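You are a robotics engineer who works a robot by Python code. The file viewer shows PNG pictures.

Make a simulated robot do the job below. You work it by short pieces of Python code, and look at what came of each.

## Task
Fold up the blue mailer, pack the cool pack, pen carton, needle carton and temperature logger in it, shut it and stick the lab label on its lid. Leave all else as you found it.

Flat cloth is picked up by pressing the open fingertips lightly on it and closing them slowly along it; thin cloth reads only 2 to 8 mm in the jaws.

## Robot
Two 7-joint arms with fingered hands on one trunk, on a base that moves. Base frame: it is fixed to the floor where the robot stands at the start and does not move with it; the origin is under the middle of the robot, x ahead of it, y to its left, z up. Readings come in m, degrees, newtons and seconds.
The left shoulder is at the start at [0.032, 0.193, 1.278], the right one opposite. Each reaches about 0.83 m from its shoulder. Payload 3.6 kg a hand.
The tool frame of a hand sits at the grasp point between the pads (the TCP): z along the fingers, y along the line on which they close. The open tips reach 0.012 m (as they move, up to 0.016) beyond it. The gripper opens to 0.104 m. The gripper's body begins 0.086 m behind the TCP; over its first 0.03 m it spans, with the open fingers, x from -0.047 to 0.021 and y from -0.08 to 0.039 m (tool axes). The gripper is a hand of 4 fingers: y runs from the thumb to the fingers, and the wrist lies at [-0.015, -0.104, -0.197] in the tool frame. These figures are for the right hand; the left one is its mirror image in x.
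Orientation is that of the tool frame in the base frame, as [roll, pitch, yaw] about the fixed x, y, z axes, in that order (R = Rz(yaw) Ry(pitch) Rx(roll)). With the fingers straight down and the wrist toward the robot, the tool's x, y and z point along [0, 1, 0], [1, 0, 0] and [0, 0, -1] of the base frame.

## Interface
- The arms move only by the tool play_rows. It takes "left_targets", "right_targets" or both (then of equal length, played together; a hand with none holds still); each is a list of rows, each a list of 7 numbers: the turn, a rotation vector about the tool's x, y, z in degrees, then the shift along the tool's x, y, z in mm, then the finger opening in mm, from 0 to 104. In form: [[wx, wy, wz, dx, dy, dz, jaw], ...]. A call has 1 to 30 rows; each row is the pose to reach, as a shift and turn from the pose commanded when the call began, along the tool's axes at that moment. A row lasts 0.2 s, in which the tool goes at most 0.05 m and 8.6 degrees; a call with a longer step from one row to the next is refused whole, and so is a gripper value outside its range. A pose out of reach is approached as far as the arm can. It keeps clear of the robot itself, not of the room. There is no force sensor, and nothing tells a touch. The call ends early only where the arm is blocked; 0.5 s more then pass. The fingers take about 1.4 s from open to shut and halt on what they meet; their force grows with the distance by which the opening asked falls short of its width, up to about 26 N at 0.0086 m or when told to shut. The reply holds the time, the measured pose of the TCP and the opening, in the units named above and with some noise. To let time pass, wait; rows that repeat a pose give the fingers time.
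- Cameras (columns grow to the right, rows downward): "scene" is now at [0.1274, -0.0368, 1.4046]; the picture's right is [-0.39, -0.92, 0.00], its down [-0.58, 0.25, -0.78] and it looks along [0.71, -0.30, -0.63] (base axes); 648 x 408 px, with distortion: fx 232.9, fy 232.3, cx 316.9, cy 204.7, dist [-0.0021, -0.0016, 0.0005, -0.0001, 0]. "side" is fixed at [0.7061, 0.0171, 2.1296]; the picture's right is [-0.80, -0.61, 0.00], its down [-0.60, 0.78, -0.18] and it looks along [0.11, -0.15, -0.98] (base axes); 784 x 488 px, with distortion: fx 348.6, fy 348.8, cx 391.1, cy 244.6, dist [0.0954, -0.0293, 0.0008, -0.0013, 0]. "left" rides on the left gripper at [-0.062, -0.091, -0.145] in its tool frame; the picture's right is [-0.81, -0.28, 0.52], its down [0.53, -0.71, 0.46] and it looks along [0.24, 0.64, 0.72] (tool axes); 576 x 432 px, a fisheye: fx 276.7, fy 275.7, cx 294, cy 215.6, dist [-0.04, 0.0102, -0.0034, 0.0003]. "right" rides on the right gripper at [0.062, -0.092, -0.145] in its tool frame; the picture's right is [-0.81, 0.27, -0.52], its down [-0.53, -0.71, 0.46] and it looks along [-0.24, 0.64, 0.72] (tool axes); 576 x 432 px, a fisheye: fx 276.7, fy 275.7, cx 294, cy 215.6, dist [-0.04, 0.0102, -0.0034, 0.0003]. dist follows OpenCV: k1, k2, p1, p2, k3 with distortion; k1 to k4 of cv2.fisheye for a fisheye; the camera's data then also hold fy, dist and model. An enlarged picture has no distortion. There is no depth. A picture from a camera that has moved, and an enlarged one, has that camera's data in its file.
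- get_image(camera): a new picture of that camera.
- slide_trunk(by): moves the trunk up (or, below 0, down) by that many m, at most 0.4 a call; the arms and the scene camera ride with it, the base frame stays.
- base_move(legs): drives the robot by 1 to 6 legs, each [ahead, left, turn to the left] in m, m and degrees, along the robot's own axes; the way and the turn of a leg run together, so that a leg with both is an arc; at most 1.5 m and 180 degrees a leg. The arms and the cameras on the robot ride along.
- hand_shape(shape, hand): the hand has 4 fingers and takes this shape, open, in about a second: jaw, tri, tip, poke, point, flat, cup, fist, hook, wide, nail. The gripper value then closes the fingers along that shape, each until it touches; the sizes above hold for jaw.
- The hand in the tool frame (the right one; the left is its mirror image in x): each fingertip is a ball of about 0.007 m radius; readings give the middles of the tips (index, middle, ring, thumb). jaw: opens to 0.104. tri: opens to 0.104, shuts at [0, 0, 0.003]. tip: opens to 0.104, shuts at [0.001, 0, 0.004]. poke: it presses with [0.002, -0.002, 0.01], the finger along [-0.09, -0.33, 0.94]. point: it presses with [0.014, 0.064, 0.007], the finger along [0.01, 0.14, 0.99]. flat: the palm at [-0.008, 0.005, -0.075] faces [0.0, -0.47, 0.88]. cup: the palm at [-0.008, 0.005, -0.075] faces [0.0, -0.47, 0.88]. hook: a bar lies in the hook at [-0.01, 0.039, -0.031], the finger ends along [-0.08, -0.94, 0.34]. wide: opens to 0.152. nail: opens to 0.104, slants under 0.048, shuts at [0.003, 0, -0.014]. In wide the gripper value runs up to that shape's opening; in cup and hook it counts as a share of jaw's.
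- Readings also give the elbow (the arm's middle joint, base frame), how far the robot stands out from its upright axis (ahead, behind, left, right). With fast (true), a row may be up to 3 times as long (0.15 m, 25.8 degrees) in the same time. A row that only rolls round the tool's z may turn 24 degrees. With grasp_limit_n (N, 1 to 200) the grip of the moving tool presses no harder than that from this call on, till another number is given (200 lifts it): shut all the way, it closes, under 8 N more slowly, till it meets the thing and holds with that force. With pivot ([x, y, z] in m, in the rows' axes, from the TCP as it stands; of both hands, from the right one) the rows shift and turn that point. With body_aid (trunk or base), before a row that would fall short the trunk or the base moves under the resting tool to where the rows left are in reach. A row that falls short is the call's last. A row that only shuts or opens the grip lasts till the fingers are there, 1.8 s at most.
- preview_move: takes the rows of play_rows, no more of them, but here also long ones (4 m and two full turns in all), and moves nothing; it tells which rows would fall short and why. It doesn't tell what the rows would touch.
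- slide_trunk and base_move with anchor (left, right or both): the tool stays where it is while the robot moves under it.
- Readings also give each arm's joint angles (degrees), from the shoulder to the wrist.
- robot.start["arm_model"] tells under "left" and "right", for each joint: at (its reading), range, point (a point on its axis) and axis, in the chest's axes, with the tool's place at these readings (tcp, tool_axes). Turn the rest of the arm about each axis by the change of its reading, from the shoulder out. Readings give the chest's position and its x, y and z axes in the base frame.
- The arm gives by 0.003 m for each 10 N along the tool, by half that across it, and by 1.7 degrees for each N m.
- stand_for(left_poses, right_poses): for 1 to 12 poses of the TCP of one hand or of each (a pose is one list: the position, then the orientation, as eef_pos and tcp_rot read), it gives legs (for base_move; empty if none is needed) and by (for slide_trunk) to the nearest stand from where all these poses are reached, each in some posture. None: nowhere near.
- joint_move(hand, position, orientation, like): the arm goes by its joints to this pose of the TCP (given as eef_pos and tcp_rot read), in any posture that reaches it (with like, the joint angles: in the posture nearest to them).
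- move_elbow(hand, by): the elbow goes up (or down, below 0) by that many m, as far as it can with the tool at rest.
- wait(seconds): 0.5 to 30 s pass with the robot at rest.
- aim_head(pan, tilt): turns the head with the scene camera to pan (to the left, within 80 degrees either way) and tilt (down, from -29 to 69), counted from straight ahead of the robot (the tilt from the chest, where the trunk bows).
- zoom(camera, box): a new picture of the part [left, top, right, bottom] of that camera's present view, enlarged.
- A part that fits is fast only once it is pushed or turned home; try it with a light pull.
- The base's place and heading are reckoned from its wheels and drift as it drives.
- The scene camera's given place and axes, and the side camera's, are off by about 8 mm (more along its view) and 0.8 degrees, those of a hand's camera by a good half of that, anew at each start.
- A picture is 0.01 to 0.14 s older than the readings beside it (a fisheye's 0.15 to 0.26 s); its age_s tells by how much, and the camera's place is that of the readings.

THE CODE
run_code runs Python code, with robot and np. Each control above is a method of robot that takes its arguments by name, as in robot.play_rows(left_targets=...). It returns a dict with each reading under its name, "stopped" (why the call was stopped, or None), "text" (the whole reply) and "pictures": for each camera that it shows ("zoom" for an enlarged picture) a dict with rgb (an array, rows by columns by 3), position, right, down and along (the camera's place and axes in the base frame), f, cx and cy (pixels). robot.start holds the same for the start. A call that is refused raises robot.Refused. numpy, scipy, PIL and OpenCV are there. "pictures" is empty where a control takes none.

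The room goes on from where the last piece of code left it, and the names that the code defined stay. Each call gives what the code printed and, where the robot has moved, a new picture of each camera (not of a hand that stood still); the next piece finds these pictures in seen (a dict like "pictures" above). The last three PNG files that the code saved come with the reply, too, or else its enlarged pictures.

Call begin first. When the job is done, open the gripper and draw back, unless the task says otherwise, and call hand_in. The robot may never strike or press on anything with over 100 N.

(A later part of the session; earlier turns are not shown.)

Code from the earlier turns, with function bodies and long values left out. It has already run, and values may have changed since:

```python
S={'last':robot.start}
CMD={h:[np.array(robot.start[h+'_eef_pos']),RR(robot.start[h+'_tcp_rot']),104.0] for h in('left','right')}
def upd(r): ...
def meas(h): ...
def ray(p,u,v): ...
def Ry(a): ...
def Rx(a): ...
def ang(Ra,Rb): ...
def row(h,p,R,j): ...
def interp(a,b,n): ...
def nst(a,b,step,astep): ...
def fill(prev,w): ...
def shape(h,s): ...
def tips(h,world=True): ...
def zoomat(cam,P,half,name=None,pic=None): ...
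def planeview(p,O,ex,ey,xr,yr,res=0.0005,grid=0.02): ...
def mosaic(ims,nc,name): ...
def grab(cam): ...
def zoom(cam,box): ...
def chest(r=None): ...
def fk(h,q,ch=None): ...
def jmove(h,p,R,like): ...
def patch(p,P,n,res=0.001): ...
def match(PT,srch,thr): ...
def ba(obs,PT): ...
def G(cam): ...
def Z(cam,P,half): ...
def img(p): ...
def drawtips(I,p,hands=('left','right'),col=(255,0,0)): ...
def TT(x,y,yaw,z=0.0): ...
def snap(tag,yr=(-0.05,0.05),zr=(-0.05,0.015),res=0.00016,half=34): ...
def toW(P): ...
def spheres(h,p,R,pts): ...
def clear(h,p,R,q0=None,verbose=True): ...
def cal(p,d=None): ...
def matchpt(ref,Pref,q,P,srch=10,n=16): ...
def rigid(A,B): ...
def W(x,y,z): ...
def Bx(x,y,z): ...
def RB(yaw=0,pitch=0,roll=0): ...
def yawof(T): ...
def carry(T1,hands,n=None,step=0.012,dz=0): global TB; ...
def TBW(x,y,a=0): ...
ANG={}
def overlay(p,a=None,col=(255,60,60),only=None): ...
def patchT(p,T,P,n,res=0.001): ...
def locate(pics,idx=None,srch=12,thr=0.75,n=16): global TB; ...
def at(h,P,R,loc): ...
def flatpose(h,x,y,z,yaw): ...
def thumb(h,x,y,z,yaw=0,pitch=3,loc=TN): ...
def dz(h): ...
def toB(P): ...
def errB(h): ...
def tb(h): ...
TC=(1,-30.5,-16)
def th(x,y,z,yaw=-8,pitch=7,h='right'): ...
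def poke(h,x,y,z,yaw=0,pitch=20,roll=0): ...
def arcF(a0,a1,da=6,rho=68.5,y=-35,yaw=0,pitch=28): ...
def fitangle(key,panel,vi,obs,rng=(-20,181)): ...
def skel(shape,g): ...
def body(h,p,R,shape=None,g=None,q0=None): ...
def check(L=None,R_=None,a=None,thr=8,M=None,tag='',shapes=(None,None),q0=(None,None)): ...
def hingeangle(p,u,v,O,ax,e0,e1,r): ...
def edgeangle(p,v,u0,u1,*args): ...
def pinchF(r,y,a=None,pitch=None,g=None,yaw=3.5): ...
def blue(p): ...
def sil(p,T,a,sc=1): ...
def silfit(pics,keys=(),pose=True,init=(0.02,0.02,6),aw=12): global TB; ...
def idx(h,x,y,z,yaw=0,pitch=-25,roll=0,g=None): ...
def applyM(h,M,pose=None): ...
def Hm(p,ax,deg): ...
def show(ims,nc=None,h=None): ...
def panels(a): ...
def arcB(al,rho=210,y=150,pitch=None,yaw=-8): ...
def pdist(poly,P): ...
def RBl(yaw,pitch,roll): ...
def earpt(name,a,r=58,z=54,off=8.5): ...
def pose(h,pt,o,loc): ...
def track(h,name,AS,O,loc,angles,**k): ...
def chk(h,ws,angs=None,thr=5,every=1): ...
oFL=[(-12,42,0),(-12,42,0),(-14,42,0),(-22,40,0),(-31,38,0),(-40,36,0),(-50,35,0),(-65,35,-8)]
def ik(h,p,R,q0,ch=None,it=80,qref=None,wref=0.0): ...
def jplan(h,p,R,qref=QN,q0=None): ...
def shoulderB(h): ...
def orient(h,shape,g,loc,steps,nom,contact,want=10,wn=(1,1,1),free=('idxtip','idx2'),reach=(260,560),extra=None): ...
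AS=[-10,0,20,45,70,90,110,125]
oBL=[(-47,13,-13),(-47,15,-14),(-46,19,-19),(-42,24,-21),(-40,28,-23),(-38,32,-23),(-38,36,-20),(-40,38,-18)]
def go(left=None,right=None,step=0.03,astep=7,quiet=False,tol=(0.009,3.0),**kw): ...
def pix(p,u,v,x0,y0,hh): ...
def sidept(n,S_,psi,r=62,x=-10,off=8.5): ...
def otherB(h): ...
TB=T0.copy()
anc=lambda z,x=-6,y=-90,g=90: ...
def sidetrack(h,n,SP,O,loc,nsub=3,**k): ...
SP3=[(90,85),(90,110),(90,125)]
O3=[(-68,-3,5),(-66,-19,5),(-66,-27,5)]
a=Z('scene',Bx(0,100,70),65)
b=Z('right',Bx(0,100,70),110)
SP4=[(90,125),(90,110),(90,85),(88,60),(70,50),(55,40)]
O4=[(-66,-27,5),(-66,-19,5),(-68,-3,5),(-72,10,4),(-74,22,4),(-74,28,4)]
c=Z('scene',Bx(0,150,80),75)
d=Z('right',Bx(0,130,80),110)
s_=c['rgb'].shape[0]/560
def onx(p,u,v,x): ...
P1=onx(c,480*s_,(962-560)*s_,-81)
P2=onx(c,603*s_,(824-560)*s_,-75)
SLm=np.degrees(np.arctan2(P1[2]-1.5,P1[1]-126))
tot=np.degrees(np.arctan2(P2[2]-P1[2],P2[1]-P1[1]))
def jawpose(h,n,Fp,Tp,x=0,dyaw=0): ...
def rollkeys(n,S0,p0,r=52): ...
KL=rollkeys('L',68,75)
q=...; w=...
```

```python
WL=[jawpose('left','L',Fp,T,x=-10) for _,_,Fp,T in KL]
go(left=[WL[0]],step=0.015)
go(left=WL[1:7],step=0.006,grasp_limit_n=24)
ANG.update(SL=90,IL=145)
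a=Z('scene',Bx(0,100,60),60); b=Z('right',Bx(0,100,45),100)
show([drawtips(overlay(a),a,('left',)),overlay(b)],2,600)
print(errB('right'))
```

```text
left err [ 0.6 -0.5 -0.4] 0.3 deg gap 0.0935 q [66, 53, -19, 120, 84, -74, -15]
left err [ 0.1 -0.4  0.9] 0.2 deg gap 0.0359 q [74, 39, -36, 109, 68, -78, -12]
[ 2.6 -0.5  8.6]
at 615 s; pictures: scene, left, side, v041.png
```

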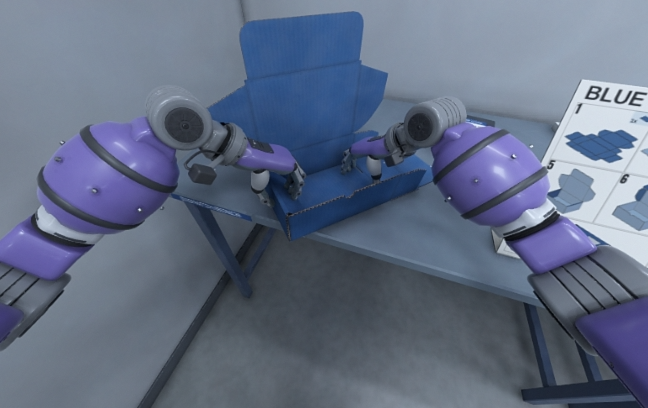

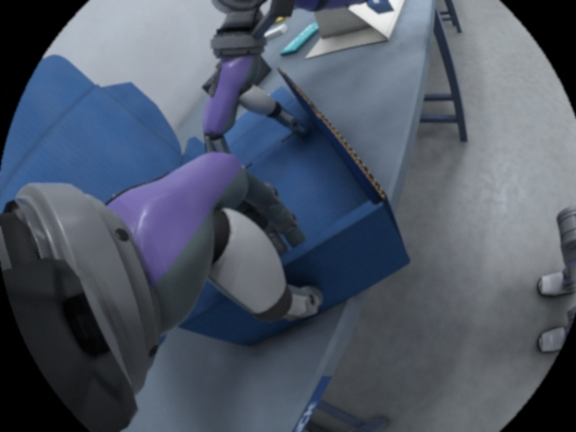

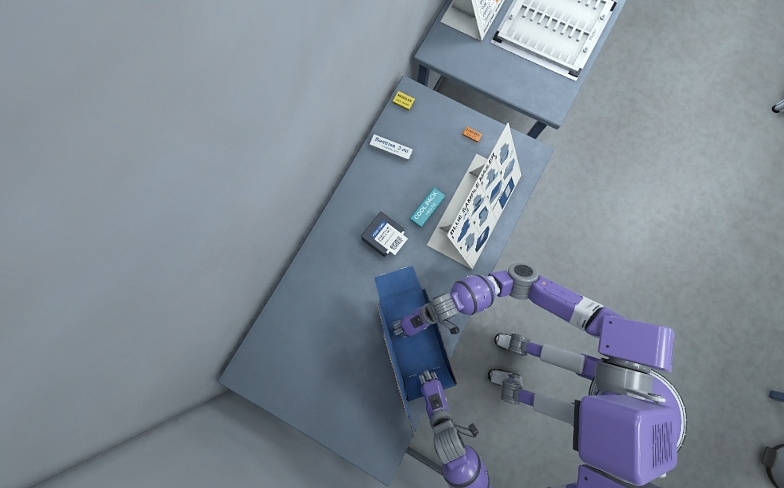

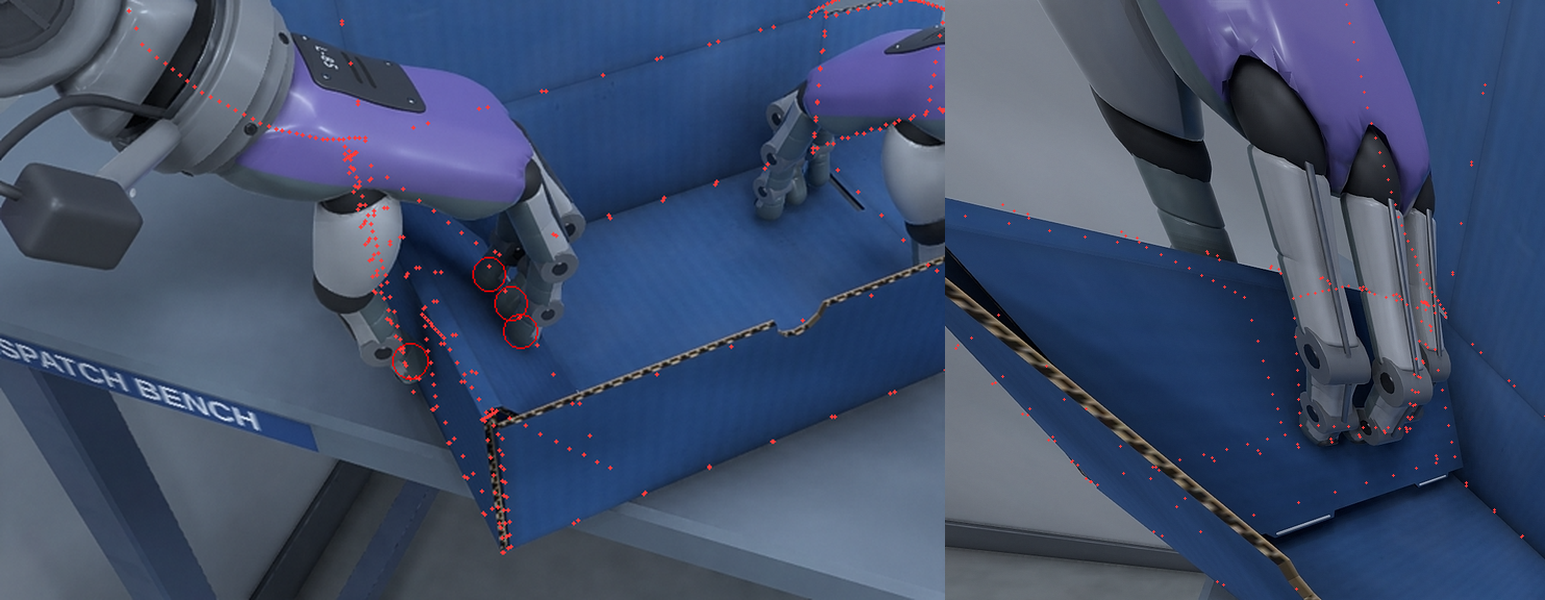

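```python
go(left=WL[7:9],step=0.004)
b0=Z('right',Bx(0,115,25),80)
go(left=[(None,None,0)]); upd(robot.wait(seconds=0.6))
print(S['last']['left_finger_gap'],toB(tips('left')).round(1))
ANG.update(SL=90,IL=180)
a=Z('scene',Bx(0,100,60),60); b=Z('right',Bx(0,115,25),80)
show([drawtips(img(a),a,('left',)),img(b0),img(b)],3,520)
print(errB('right'),errB('left'))
```

```text
left OFF mm [ 0.1 -6.   7.8] deg 1.3 [78.1, 37.2, -39.6, 107.1, 66.5, -84.7, -9.9]
stopped: None []
Traceback (most recent call last):
  File "code109", line 1, in <module>
    go(left=WL[7:9],step=0.004)
    ~~^^^^^^^^^^^^^^^^^^^^^^^^^
  File "code83", line 23, in go
    raise RuntimeError('move fell short' if short else 'pose off')
RuntimeError: pose off
at 616 s; pictures: scene, left, side
```

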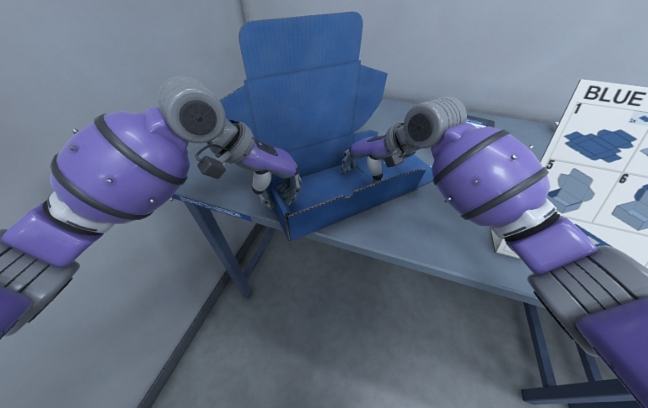

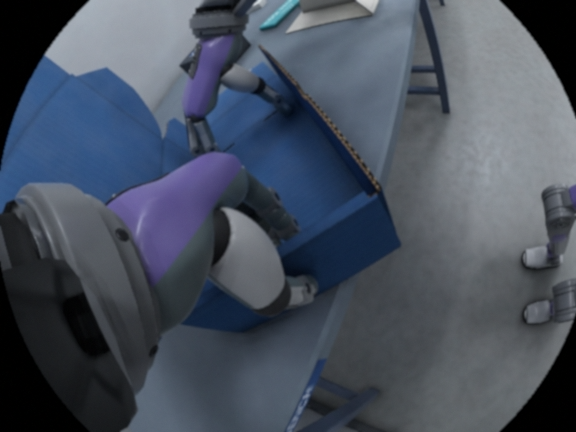

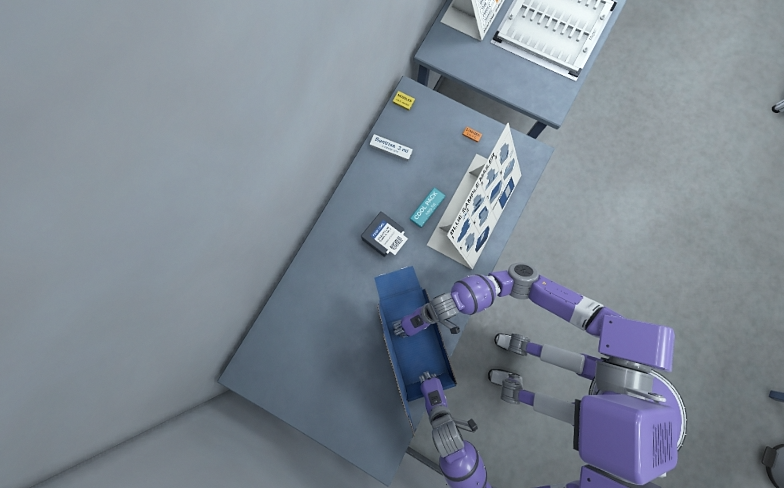

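```python
print(S['last']['left_finger_gap'],toB(tips('left')).round(1),errB('left'),errB('right'))
ANG.update(SL=90,IL=165)
a=Z('scene',Bx(0,110,50),45); b=Z('right',Bx(0,110,25),75); c=Z('left',Bx(-40,120,50),90); d=Z('side',Bx(0,110,40),28)
show([drawtips(img(a),a,('left',)),img(b),img(c),img(d)],2,620)
```

```text
0.0242 [[-16.  101.   40.2]
 [  1.   99.2  41.6]
 [ 18.1 100.   44.4]
 [-10.5 131.7  44.8]] [ 0.1 -6.   7.8] [ 2.3 -0.5  9.9]
at 616 s; pictures: v042.png
```

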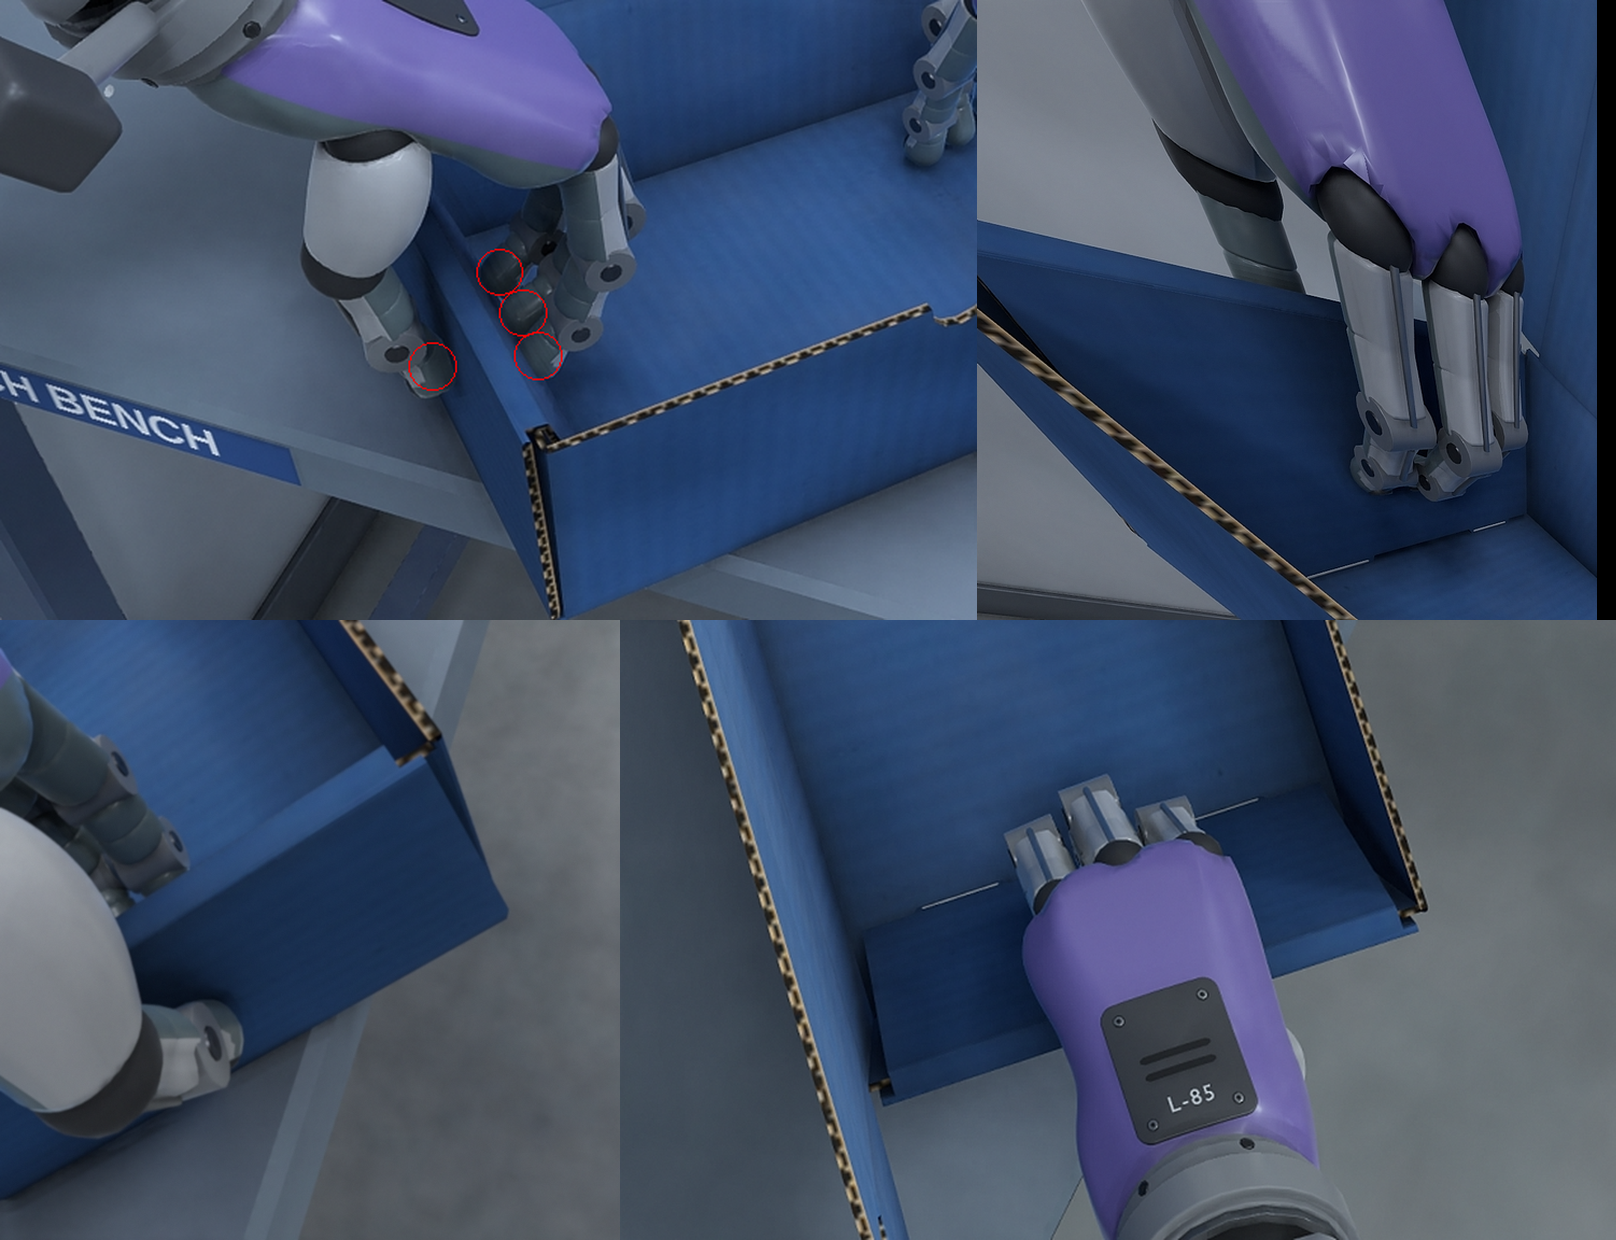

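```python
def rep(h='left'):
    t=toB(tips(h)); print('gap %.1f'%(S['last'][h+'_finger_gap']*1000),'F',t[:3,1:].round(1).tolist(),'T',t[3,1:].round(1).tolist(),'err',errB(h),'%.1f'%ang(meas(h)[1],CMD[h][1]),'anchor',errB('right' if h=='left' else 'left'))
J=lambda F,T:jawpose('left','L',F,T,x=-10)
go(left=[J((90,44),(134.3,45))],step=0.004,tol=(0.015,4),quiet=True); rep()
go(left=[J((84,31),(134.3,41))],step=0.004,tol=(0.015,4),quiet=True); rep()
go(left=[J((94,27),(134.3,37))],step=0.004,tol=(0.015,4),quiet=True); rep()
go(left=[J((100,28),(134.3,35.5))],step=0.004,tol=(0.015,4),quiet=True,grasp_limit_n=200); rep()
go(left=[J((106,29.5),(133.5,34))],step=0.004,tol=(0.015,4),quiet=True); rep()
b=Z('right',Bx(0,110,25),75); d=Z('side',Bx(0,110,40),28)
show([img(b),img(d)],2,620)
```

```text
gap 30.5 F [[92.2, 44.1], [90.3, 44.2], [91.1, 48.6]] T [132.3, 46.0] err [-0.2 -0.5  0.3] 0.1 anchor [ 2.7  1.1 10.5]
gap 37.2 F [[81.3, 29.2], [82.4, 29.9], [82.3, 32.7]] T [132.8, 39.9] err [ 0.4 -1.2 -0.1] 0.3 anchor [ 2.6  1.1 10.5]
gap 28.3 F [[96.0, 30.4], [93.2, 29.5], [94.9, 32.3]] T [131.5, 40.2] err [1.  0.5 3. ] 0.3 anchor [ 2.3  1.2 10.4]
gap 24.3 F [[100.3, 30.3], [99.3, 31.3], [100.2, 33.1]] T [132.4, 38.9] err [-0.2  0.6  3. ] 0.3 anchor [ 2.3  1.2 10.6]
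gap 20.2 F [[108.0, 32.1], [106.1, 32.8], [106.4, 36.2]] T [131.5, 38.4] err [1.5 1.6 2.7] 0.3 anchor [ 2.3  1.3 10.6]
at 621 s; pictures: scene, left, side, v043.png
```

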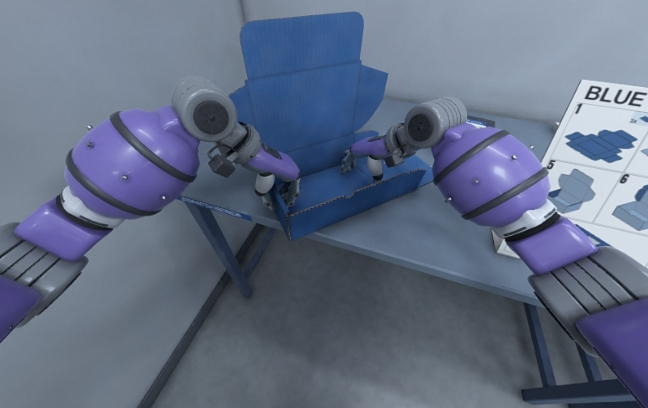

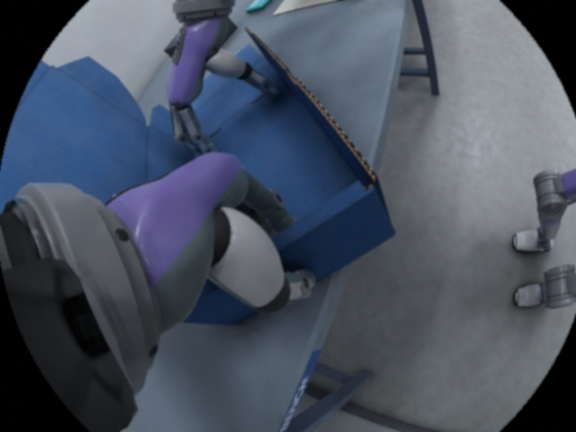

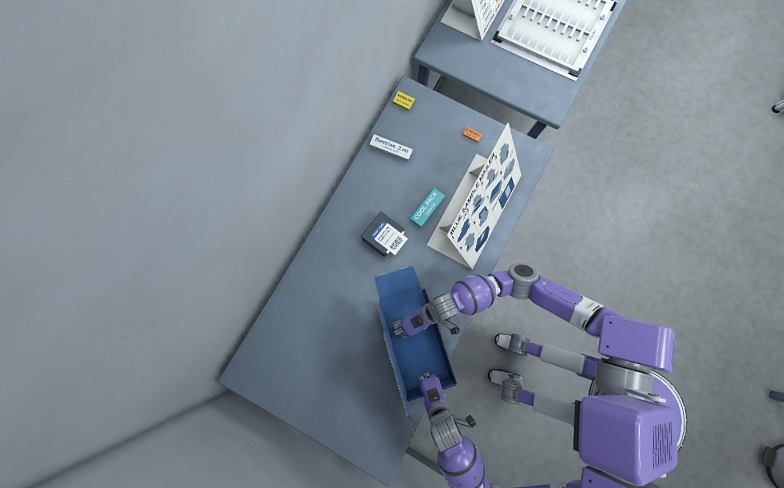

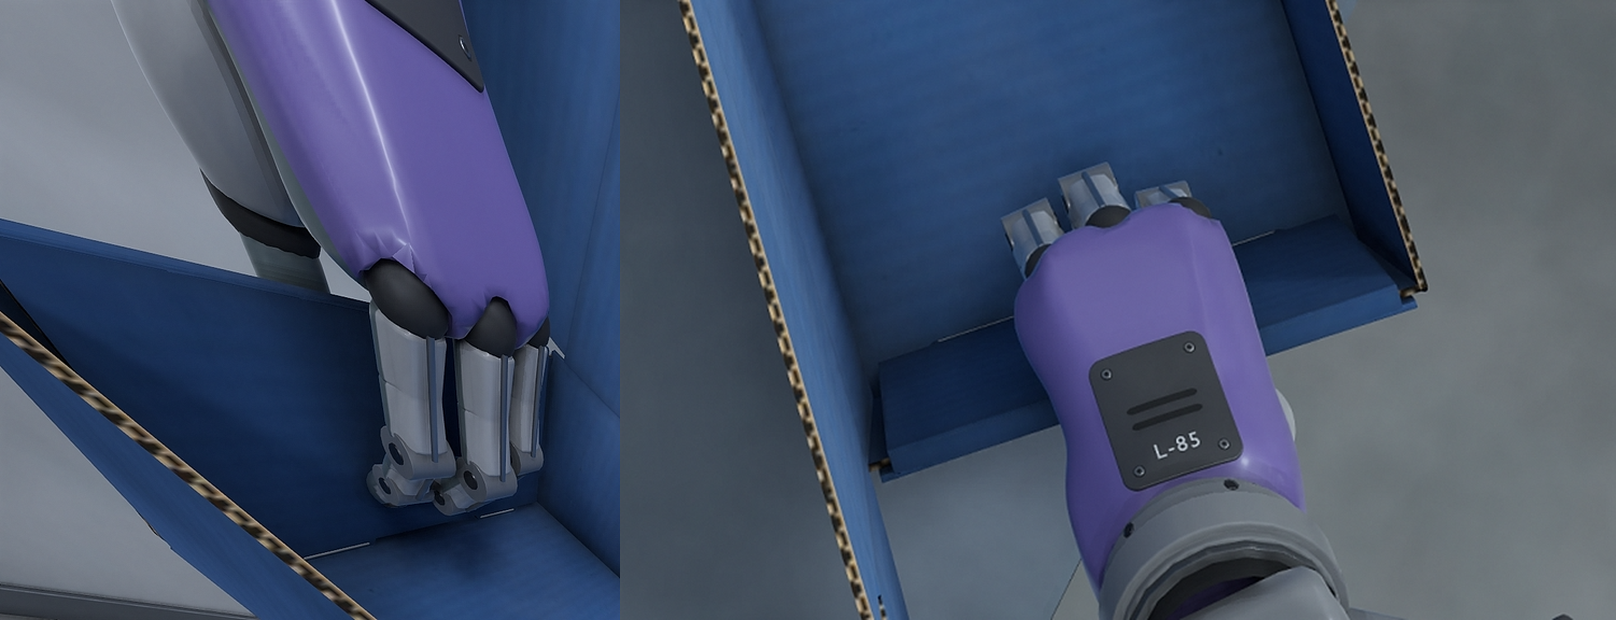

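```python
go(left=[J((111,31.5),(133,34.5))],step=0.004,tol=(0.015,4),quiet=True); rep()
b0=Z('right',Bx(0,115,20),60)
go(left=[(None,None,0)],tol=(0.015,4),quiet=True); upd(robot.wait(seconds=0.6)); rep()
b=Z('right',Bx(0,115,20),60); d=Z('side',Bx(0,110,40),28)
show([img(b0),img(b),img(d)],3,520)
```

```text
gap 14.9 F [[111.9, 32.5], [111.8, 32.6], [112.4, 35.4]] T [129.4, 37.1] err [1.7 1.7 0.2] 0.2 anchor [ 2.4  1.  10.5]
gap 12.3 F [[112.7, 32.3], [111.4, 33.1], [110.7, 35.9]] T [131.4, 36.6] err [1.8 1.4 0.6] 0.1 anchor [ 2.2  0.9 10.6]
at 623 s; pictures: scene, left, side, v044.png
```

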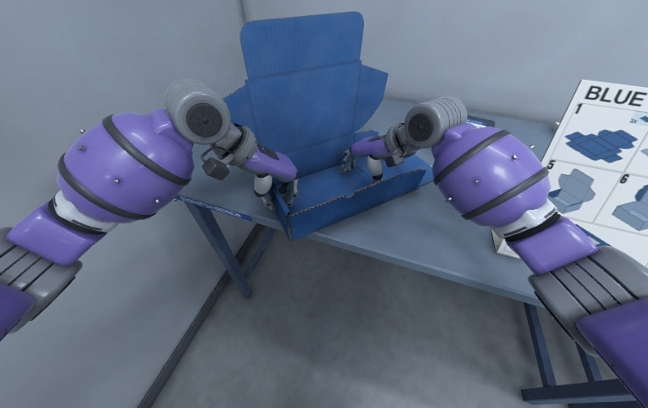

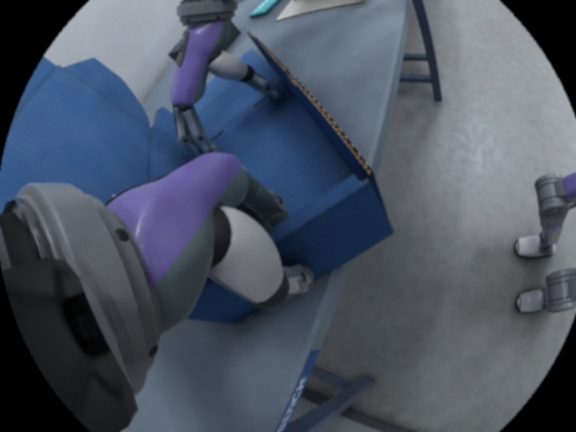

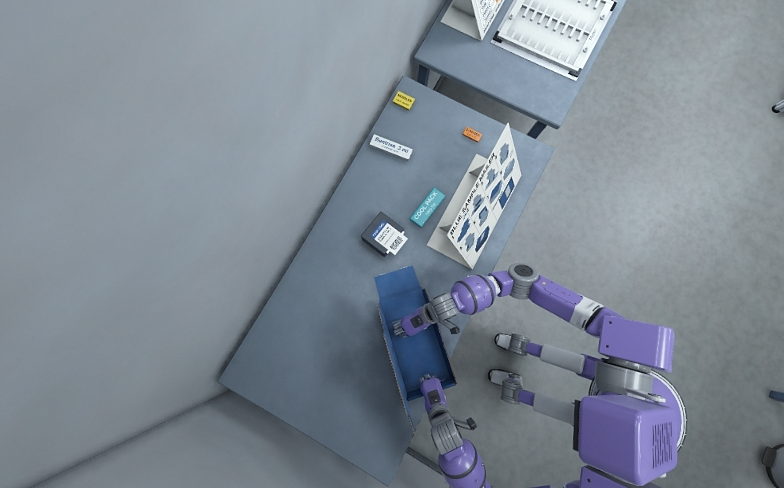

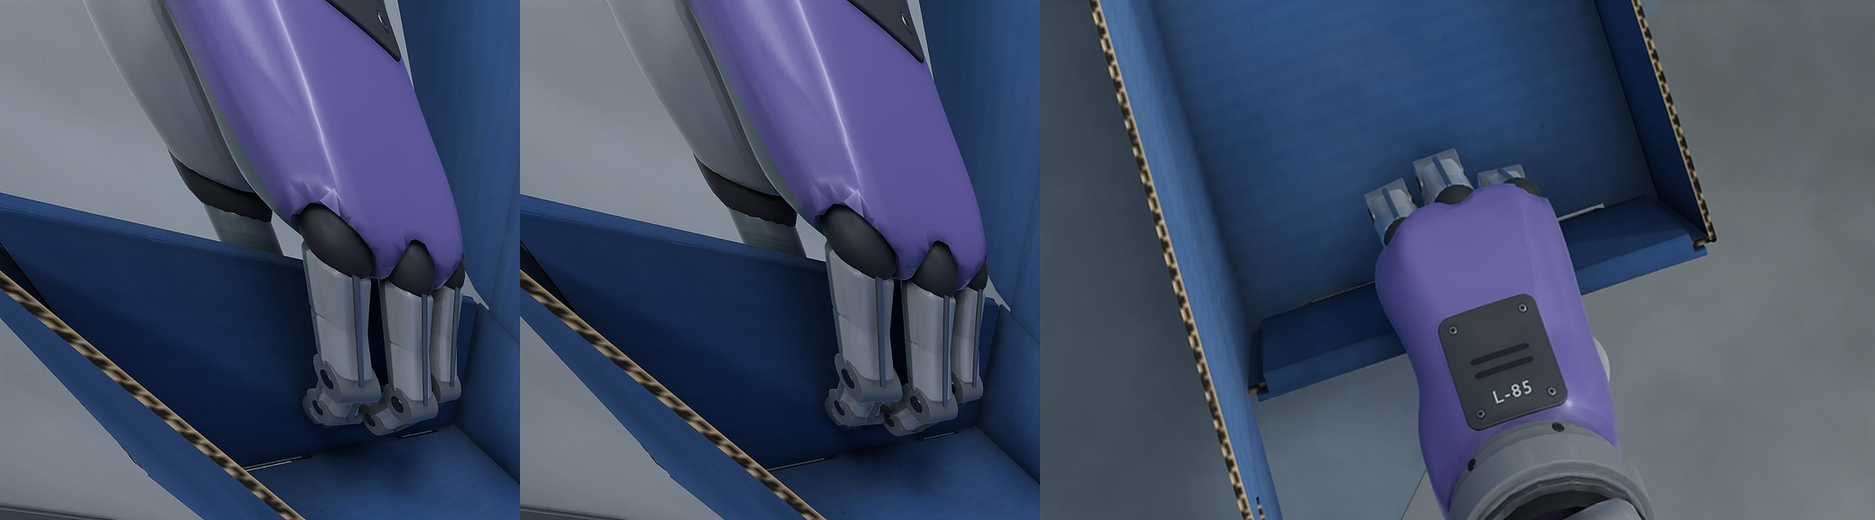

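```python
b0=Z('right',Bx(-30,119,4),22); b1=Z('right',Bx(43,119,4),18)
p,R,_=CMD['left']
go(left=[(p-[0,0,0.003],None,None)],tol=(0.015,4),quiet=True); rep()
b2=Z('right',Bx(-30,119,4),22); b3=Z('right',Bx(43,119,4),18)
go(left=[(p-[0,0,0.001],None,12)],tol=(0.015,4),quiet=True); rep()
go(left=[(p,None,20)],tol=(0.015,4),quiet=True); rep()
b4=Z('right',Bx(-30,119,4),22); b5=Z('right',Bx(43,119,4),18)
show([img(x) for x in(b0,b2,b4,b1,b3,b5)],3,520)
```

```text
gap 12.3 F [[112.5, 32.0], [111.3, 32.8], [111.1, 36.1]] T [131.2, 36.3] err [1.7 1.3 3.3] 0.2 anchor [ 2.3  0.7 10.3]
gap 12.4 F [[110.2, 29.6], [110.2, 30.0], [109.4, 34.1]] T [132.9, 34.1] err [-0.2  0.1 -0.7] 0.2 anchor [ 2.4  0.5 10.3]
gap 20.7 F [[108.5, 29.0], [107.7, 29.6], [106.5, 33.1]] T [134.3, 34.5] err [ 0.   0.4 -2. ] 0.2 anchor [2.8 0.7 9.8]
at 625 s; pictures: scene, left, side, v045.png
```

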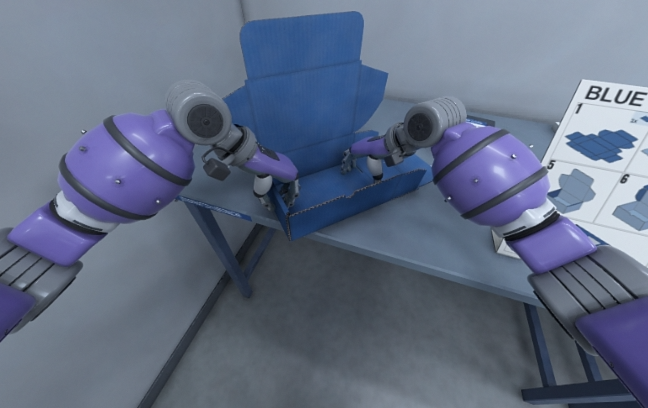

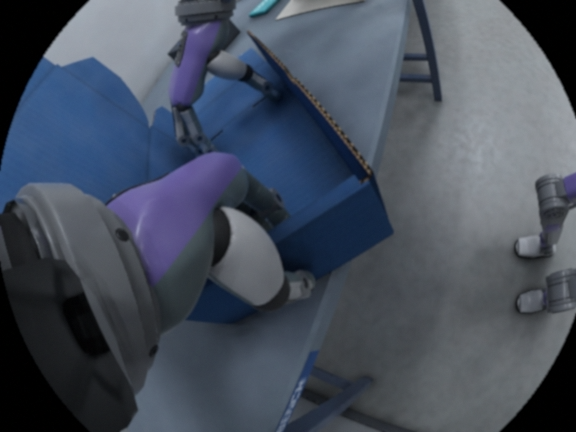

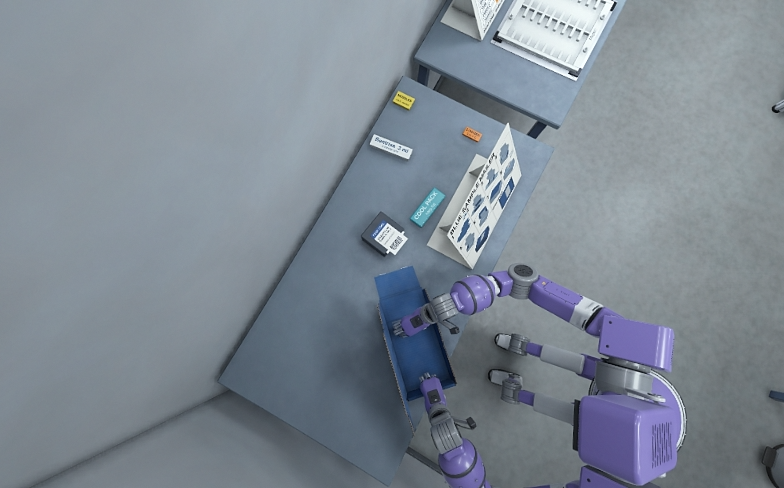

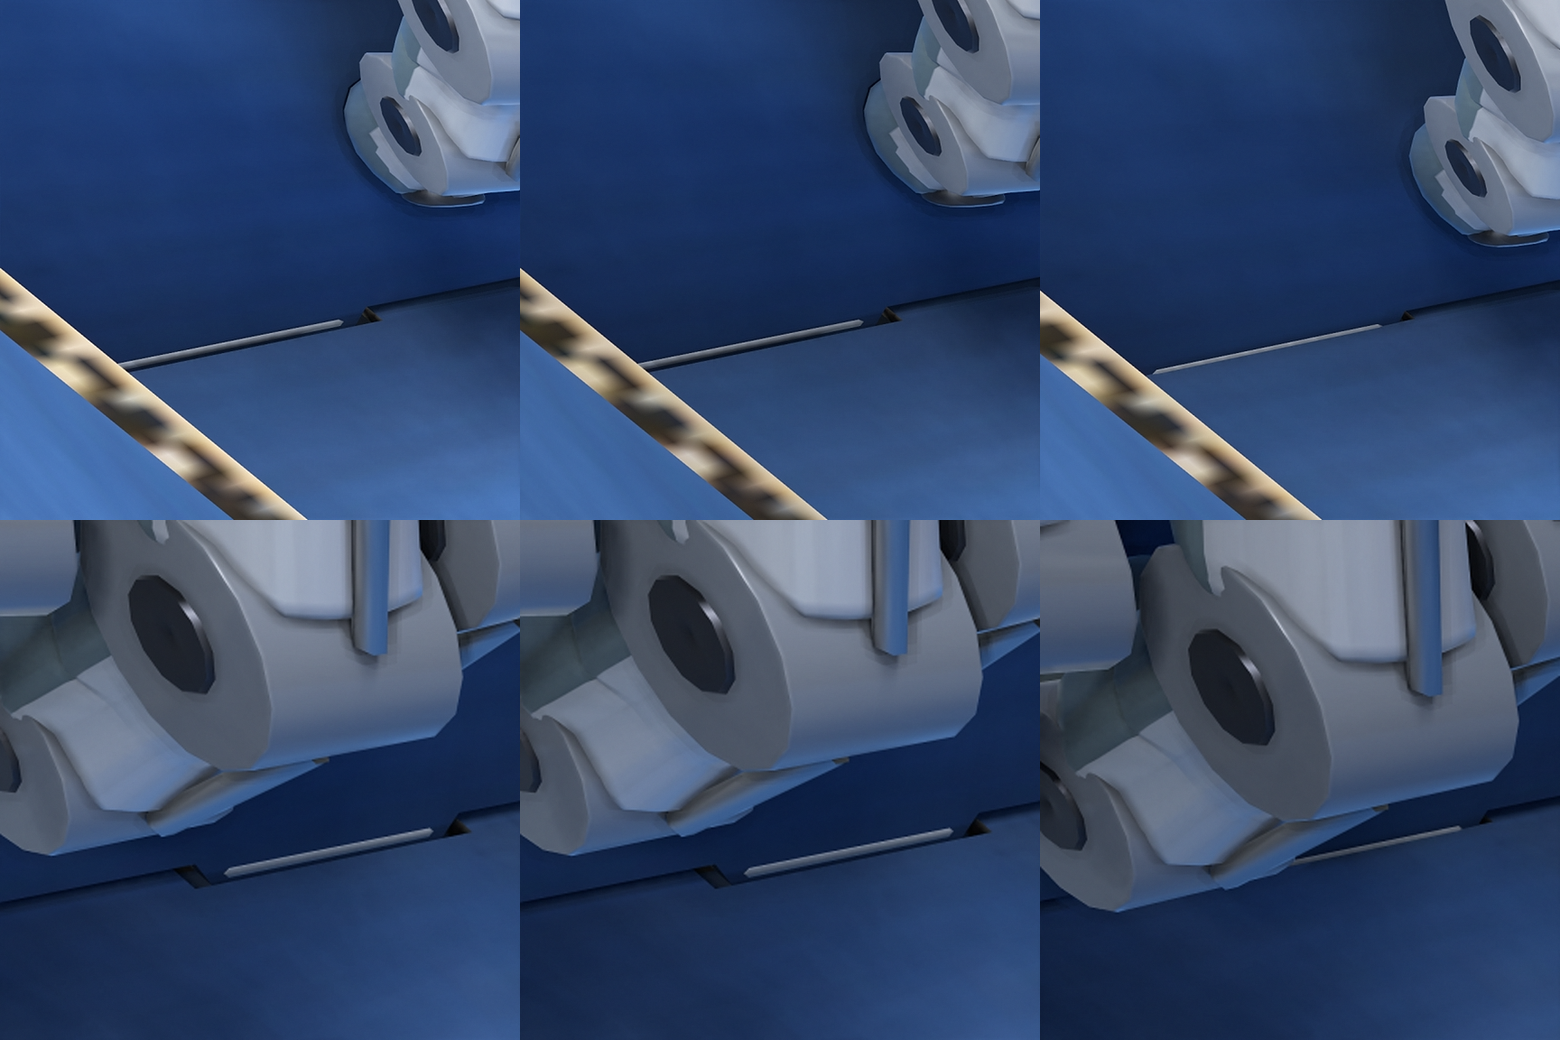

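```python
go(left=[(None,None,32)],tol=(0.015,4),quiet=True); rep()
go(left=[(None,None,50)],tol=(0.015,4),quiet=True); rep()
upd(robot.wait(seconds=1.0))
b=Z('right',Bx(0,115,30),75); b4=Z('right',Bx(-30,119,4),22); d=Z('side',Bx(0,110,40),28); a=Z('scene',Bx(0,110,50),45)
show([img(x) for x in(b,b4,d,a)],2,560)
```

```text
gap 31.4 F [[100.7, 27.4], [100.1, 28.9], [99.3, 31.9]] T [145.9, 34.9] err [ 0.1  0.2 -1.5] 0.2 anchor [ 1.9 -0.2 11. ]
gap 47.7 F [[89.9, 26.3], [90.4, 26.8], [89.8, 29.6]] T [155.1, 36.2] err [ 0.1  0.2 -1.6] 0.2 anchor [ 1.8 -0.2 11. ]
at 628 s; pictures: scene, left, side, v046.png
```

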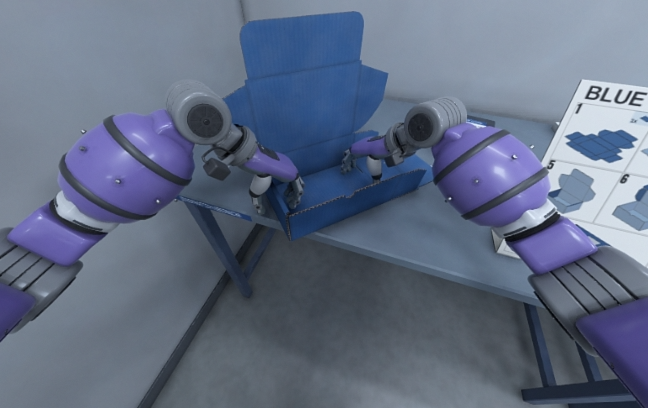

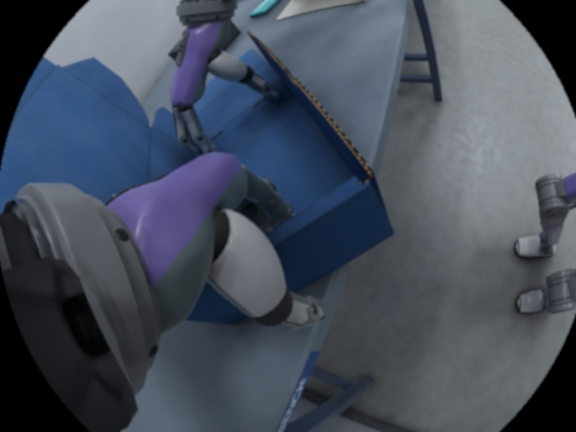

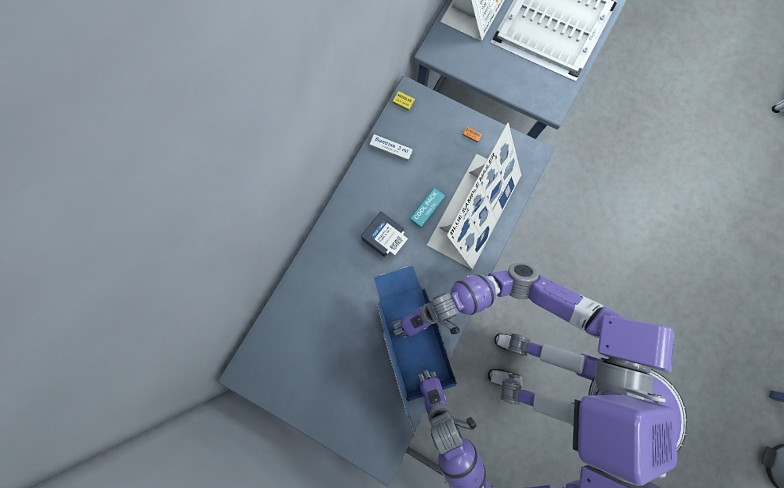

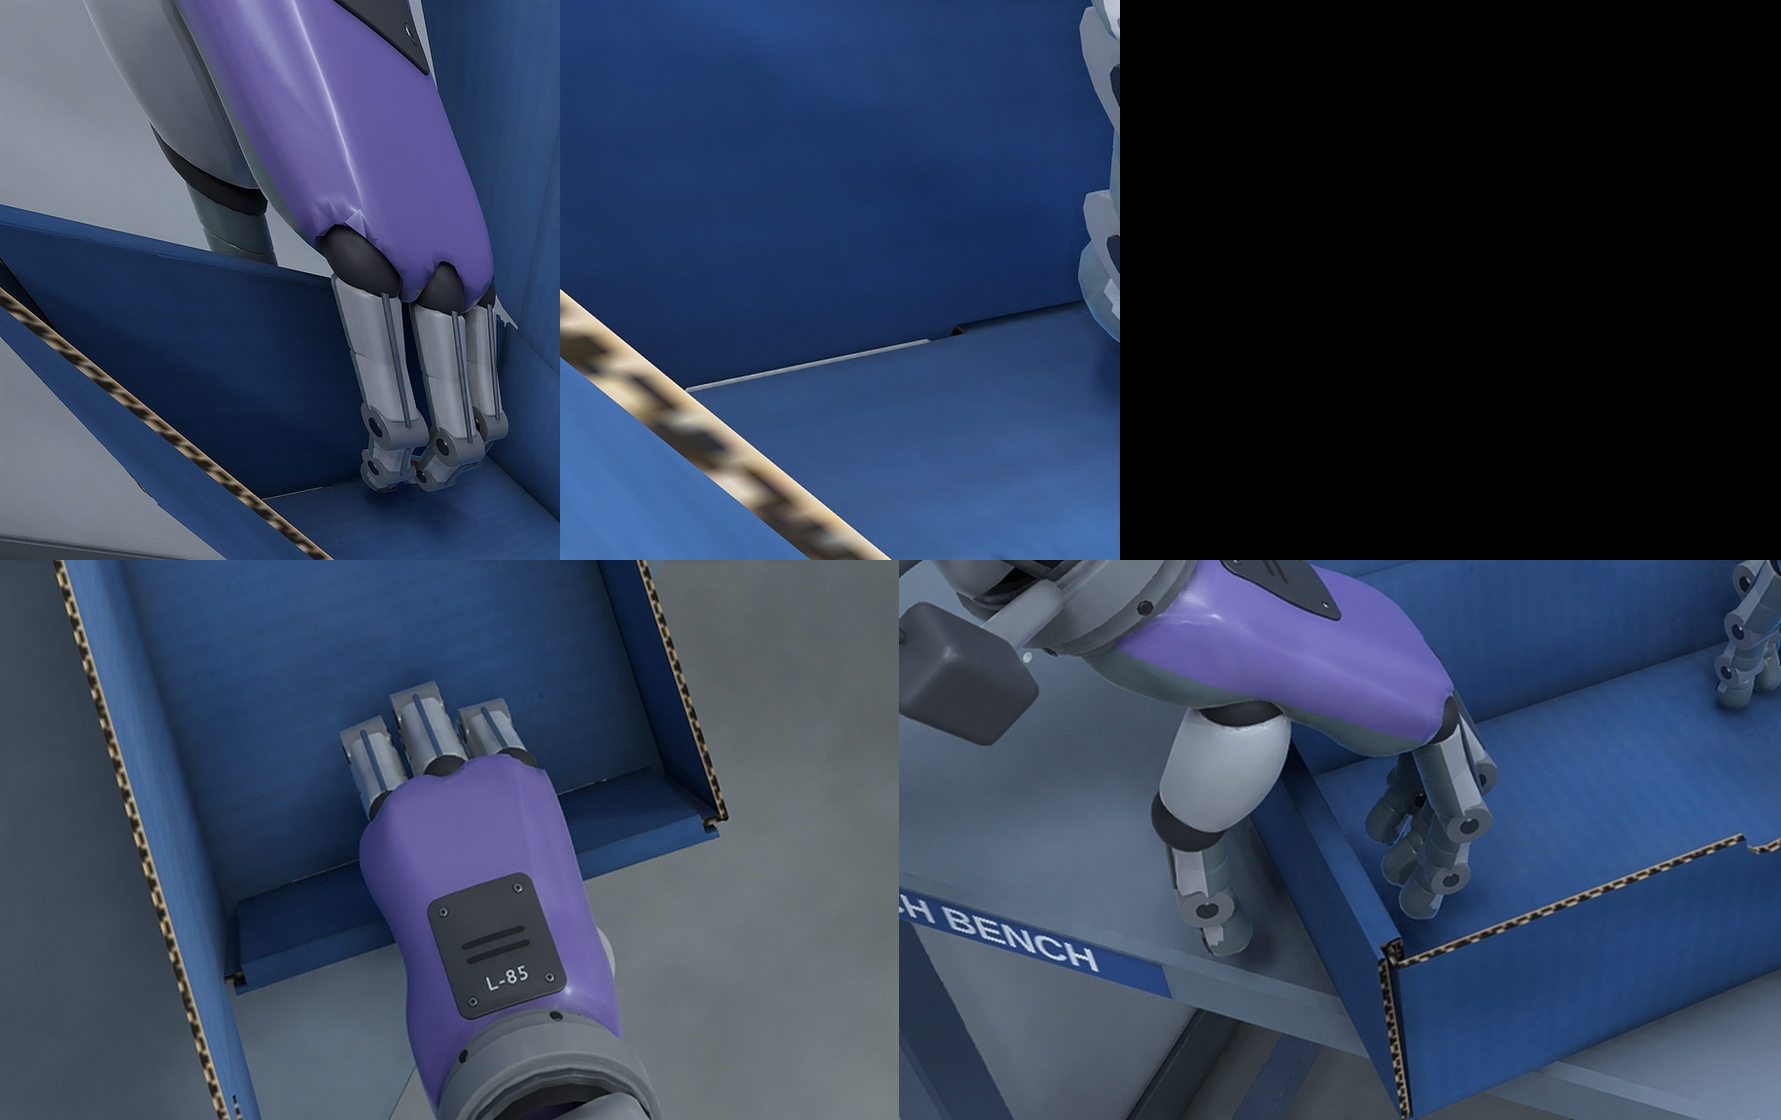

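```python
go(left=[(Bx(-10,122,60),RB(-90,0),50),(Bx(-10,125,130),RB(-90,0),50)],step=0.015)
ANG.update(SL=90,IL=180,FL=90,BL=90)
print([k for k in S['last'].keys() if 'base' in k or 'chest' in k or 'trunk' in k or 'stand' in k])
L=S['last']; print({k:L[k] for k in L if ('base' in k or 'trunk' in k or 'stand' in k)})
print('oFL',np.round(oFL).tolist()); print('oBL',np.round(oBL).tolist()); print('AS',AS)
ps=G('scene'); pd=G('side')
silfit([ps,pd],keys=('B','lid'),init=(0.003,0.003,1),aw=4)
a=Z('scene',Bx(0,110,50),55); d=Z('side',Bx(0,60,40),45)
show([overlay(a),overlay(d)],2,590)
```

```text
left err [ 0.3 -2.   0.5] 0.5 deg gap 0.0479 q [85, 39, -34, 111, 74, -90, -6]
['trunk travel left (down, up)', 'stands out', 'chest position', 'chest axes']
{'trunk travel left (down, up)': [-0.351, 0.185], 'stands out': [0.699, 0.274, 0.453, 0.382]}
oFL [[-12, 42, 0], [-12, 42, 0], [-14, 42, 0], [-22, 40, 0], [-31, 38, 0], [-40, 36, 0], [-50, 35, 0], [-65, 35, -8]]
oBL [[-47, 13, -13], [-47, 15, -14], [-46, 19, -19], [-42, 24, -21], [-40, 28, -23], [-38, 32, -23], [-38, 36, -20], [-40, 38, -18]]
AS [-10, 0, 20, 45, 70, 90, 110, 125]
silfit W [ 0.1078 -0.4106] yaw 46.0 {'B': 84.8, 'lid': 6.2}
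at 630 s; pictures: scene, right, left, side, v047.png
```

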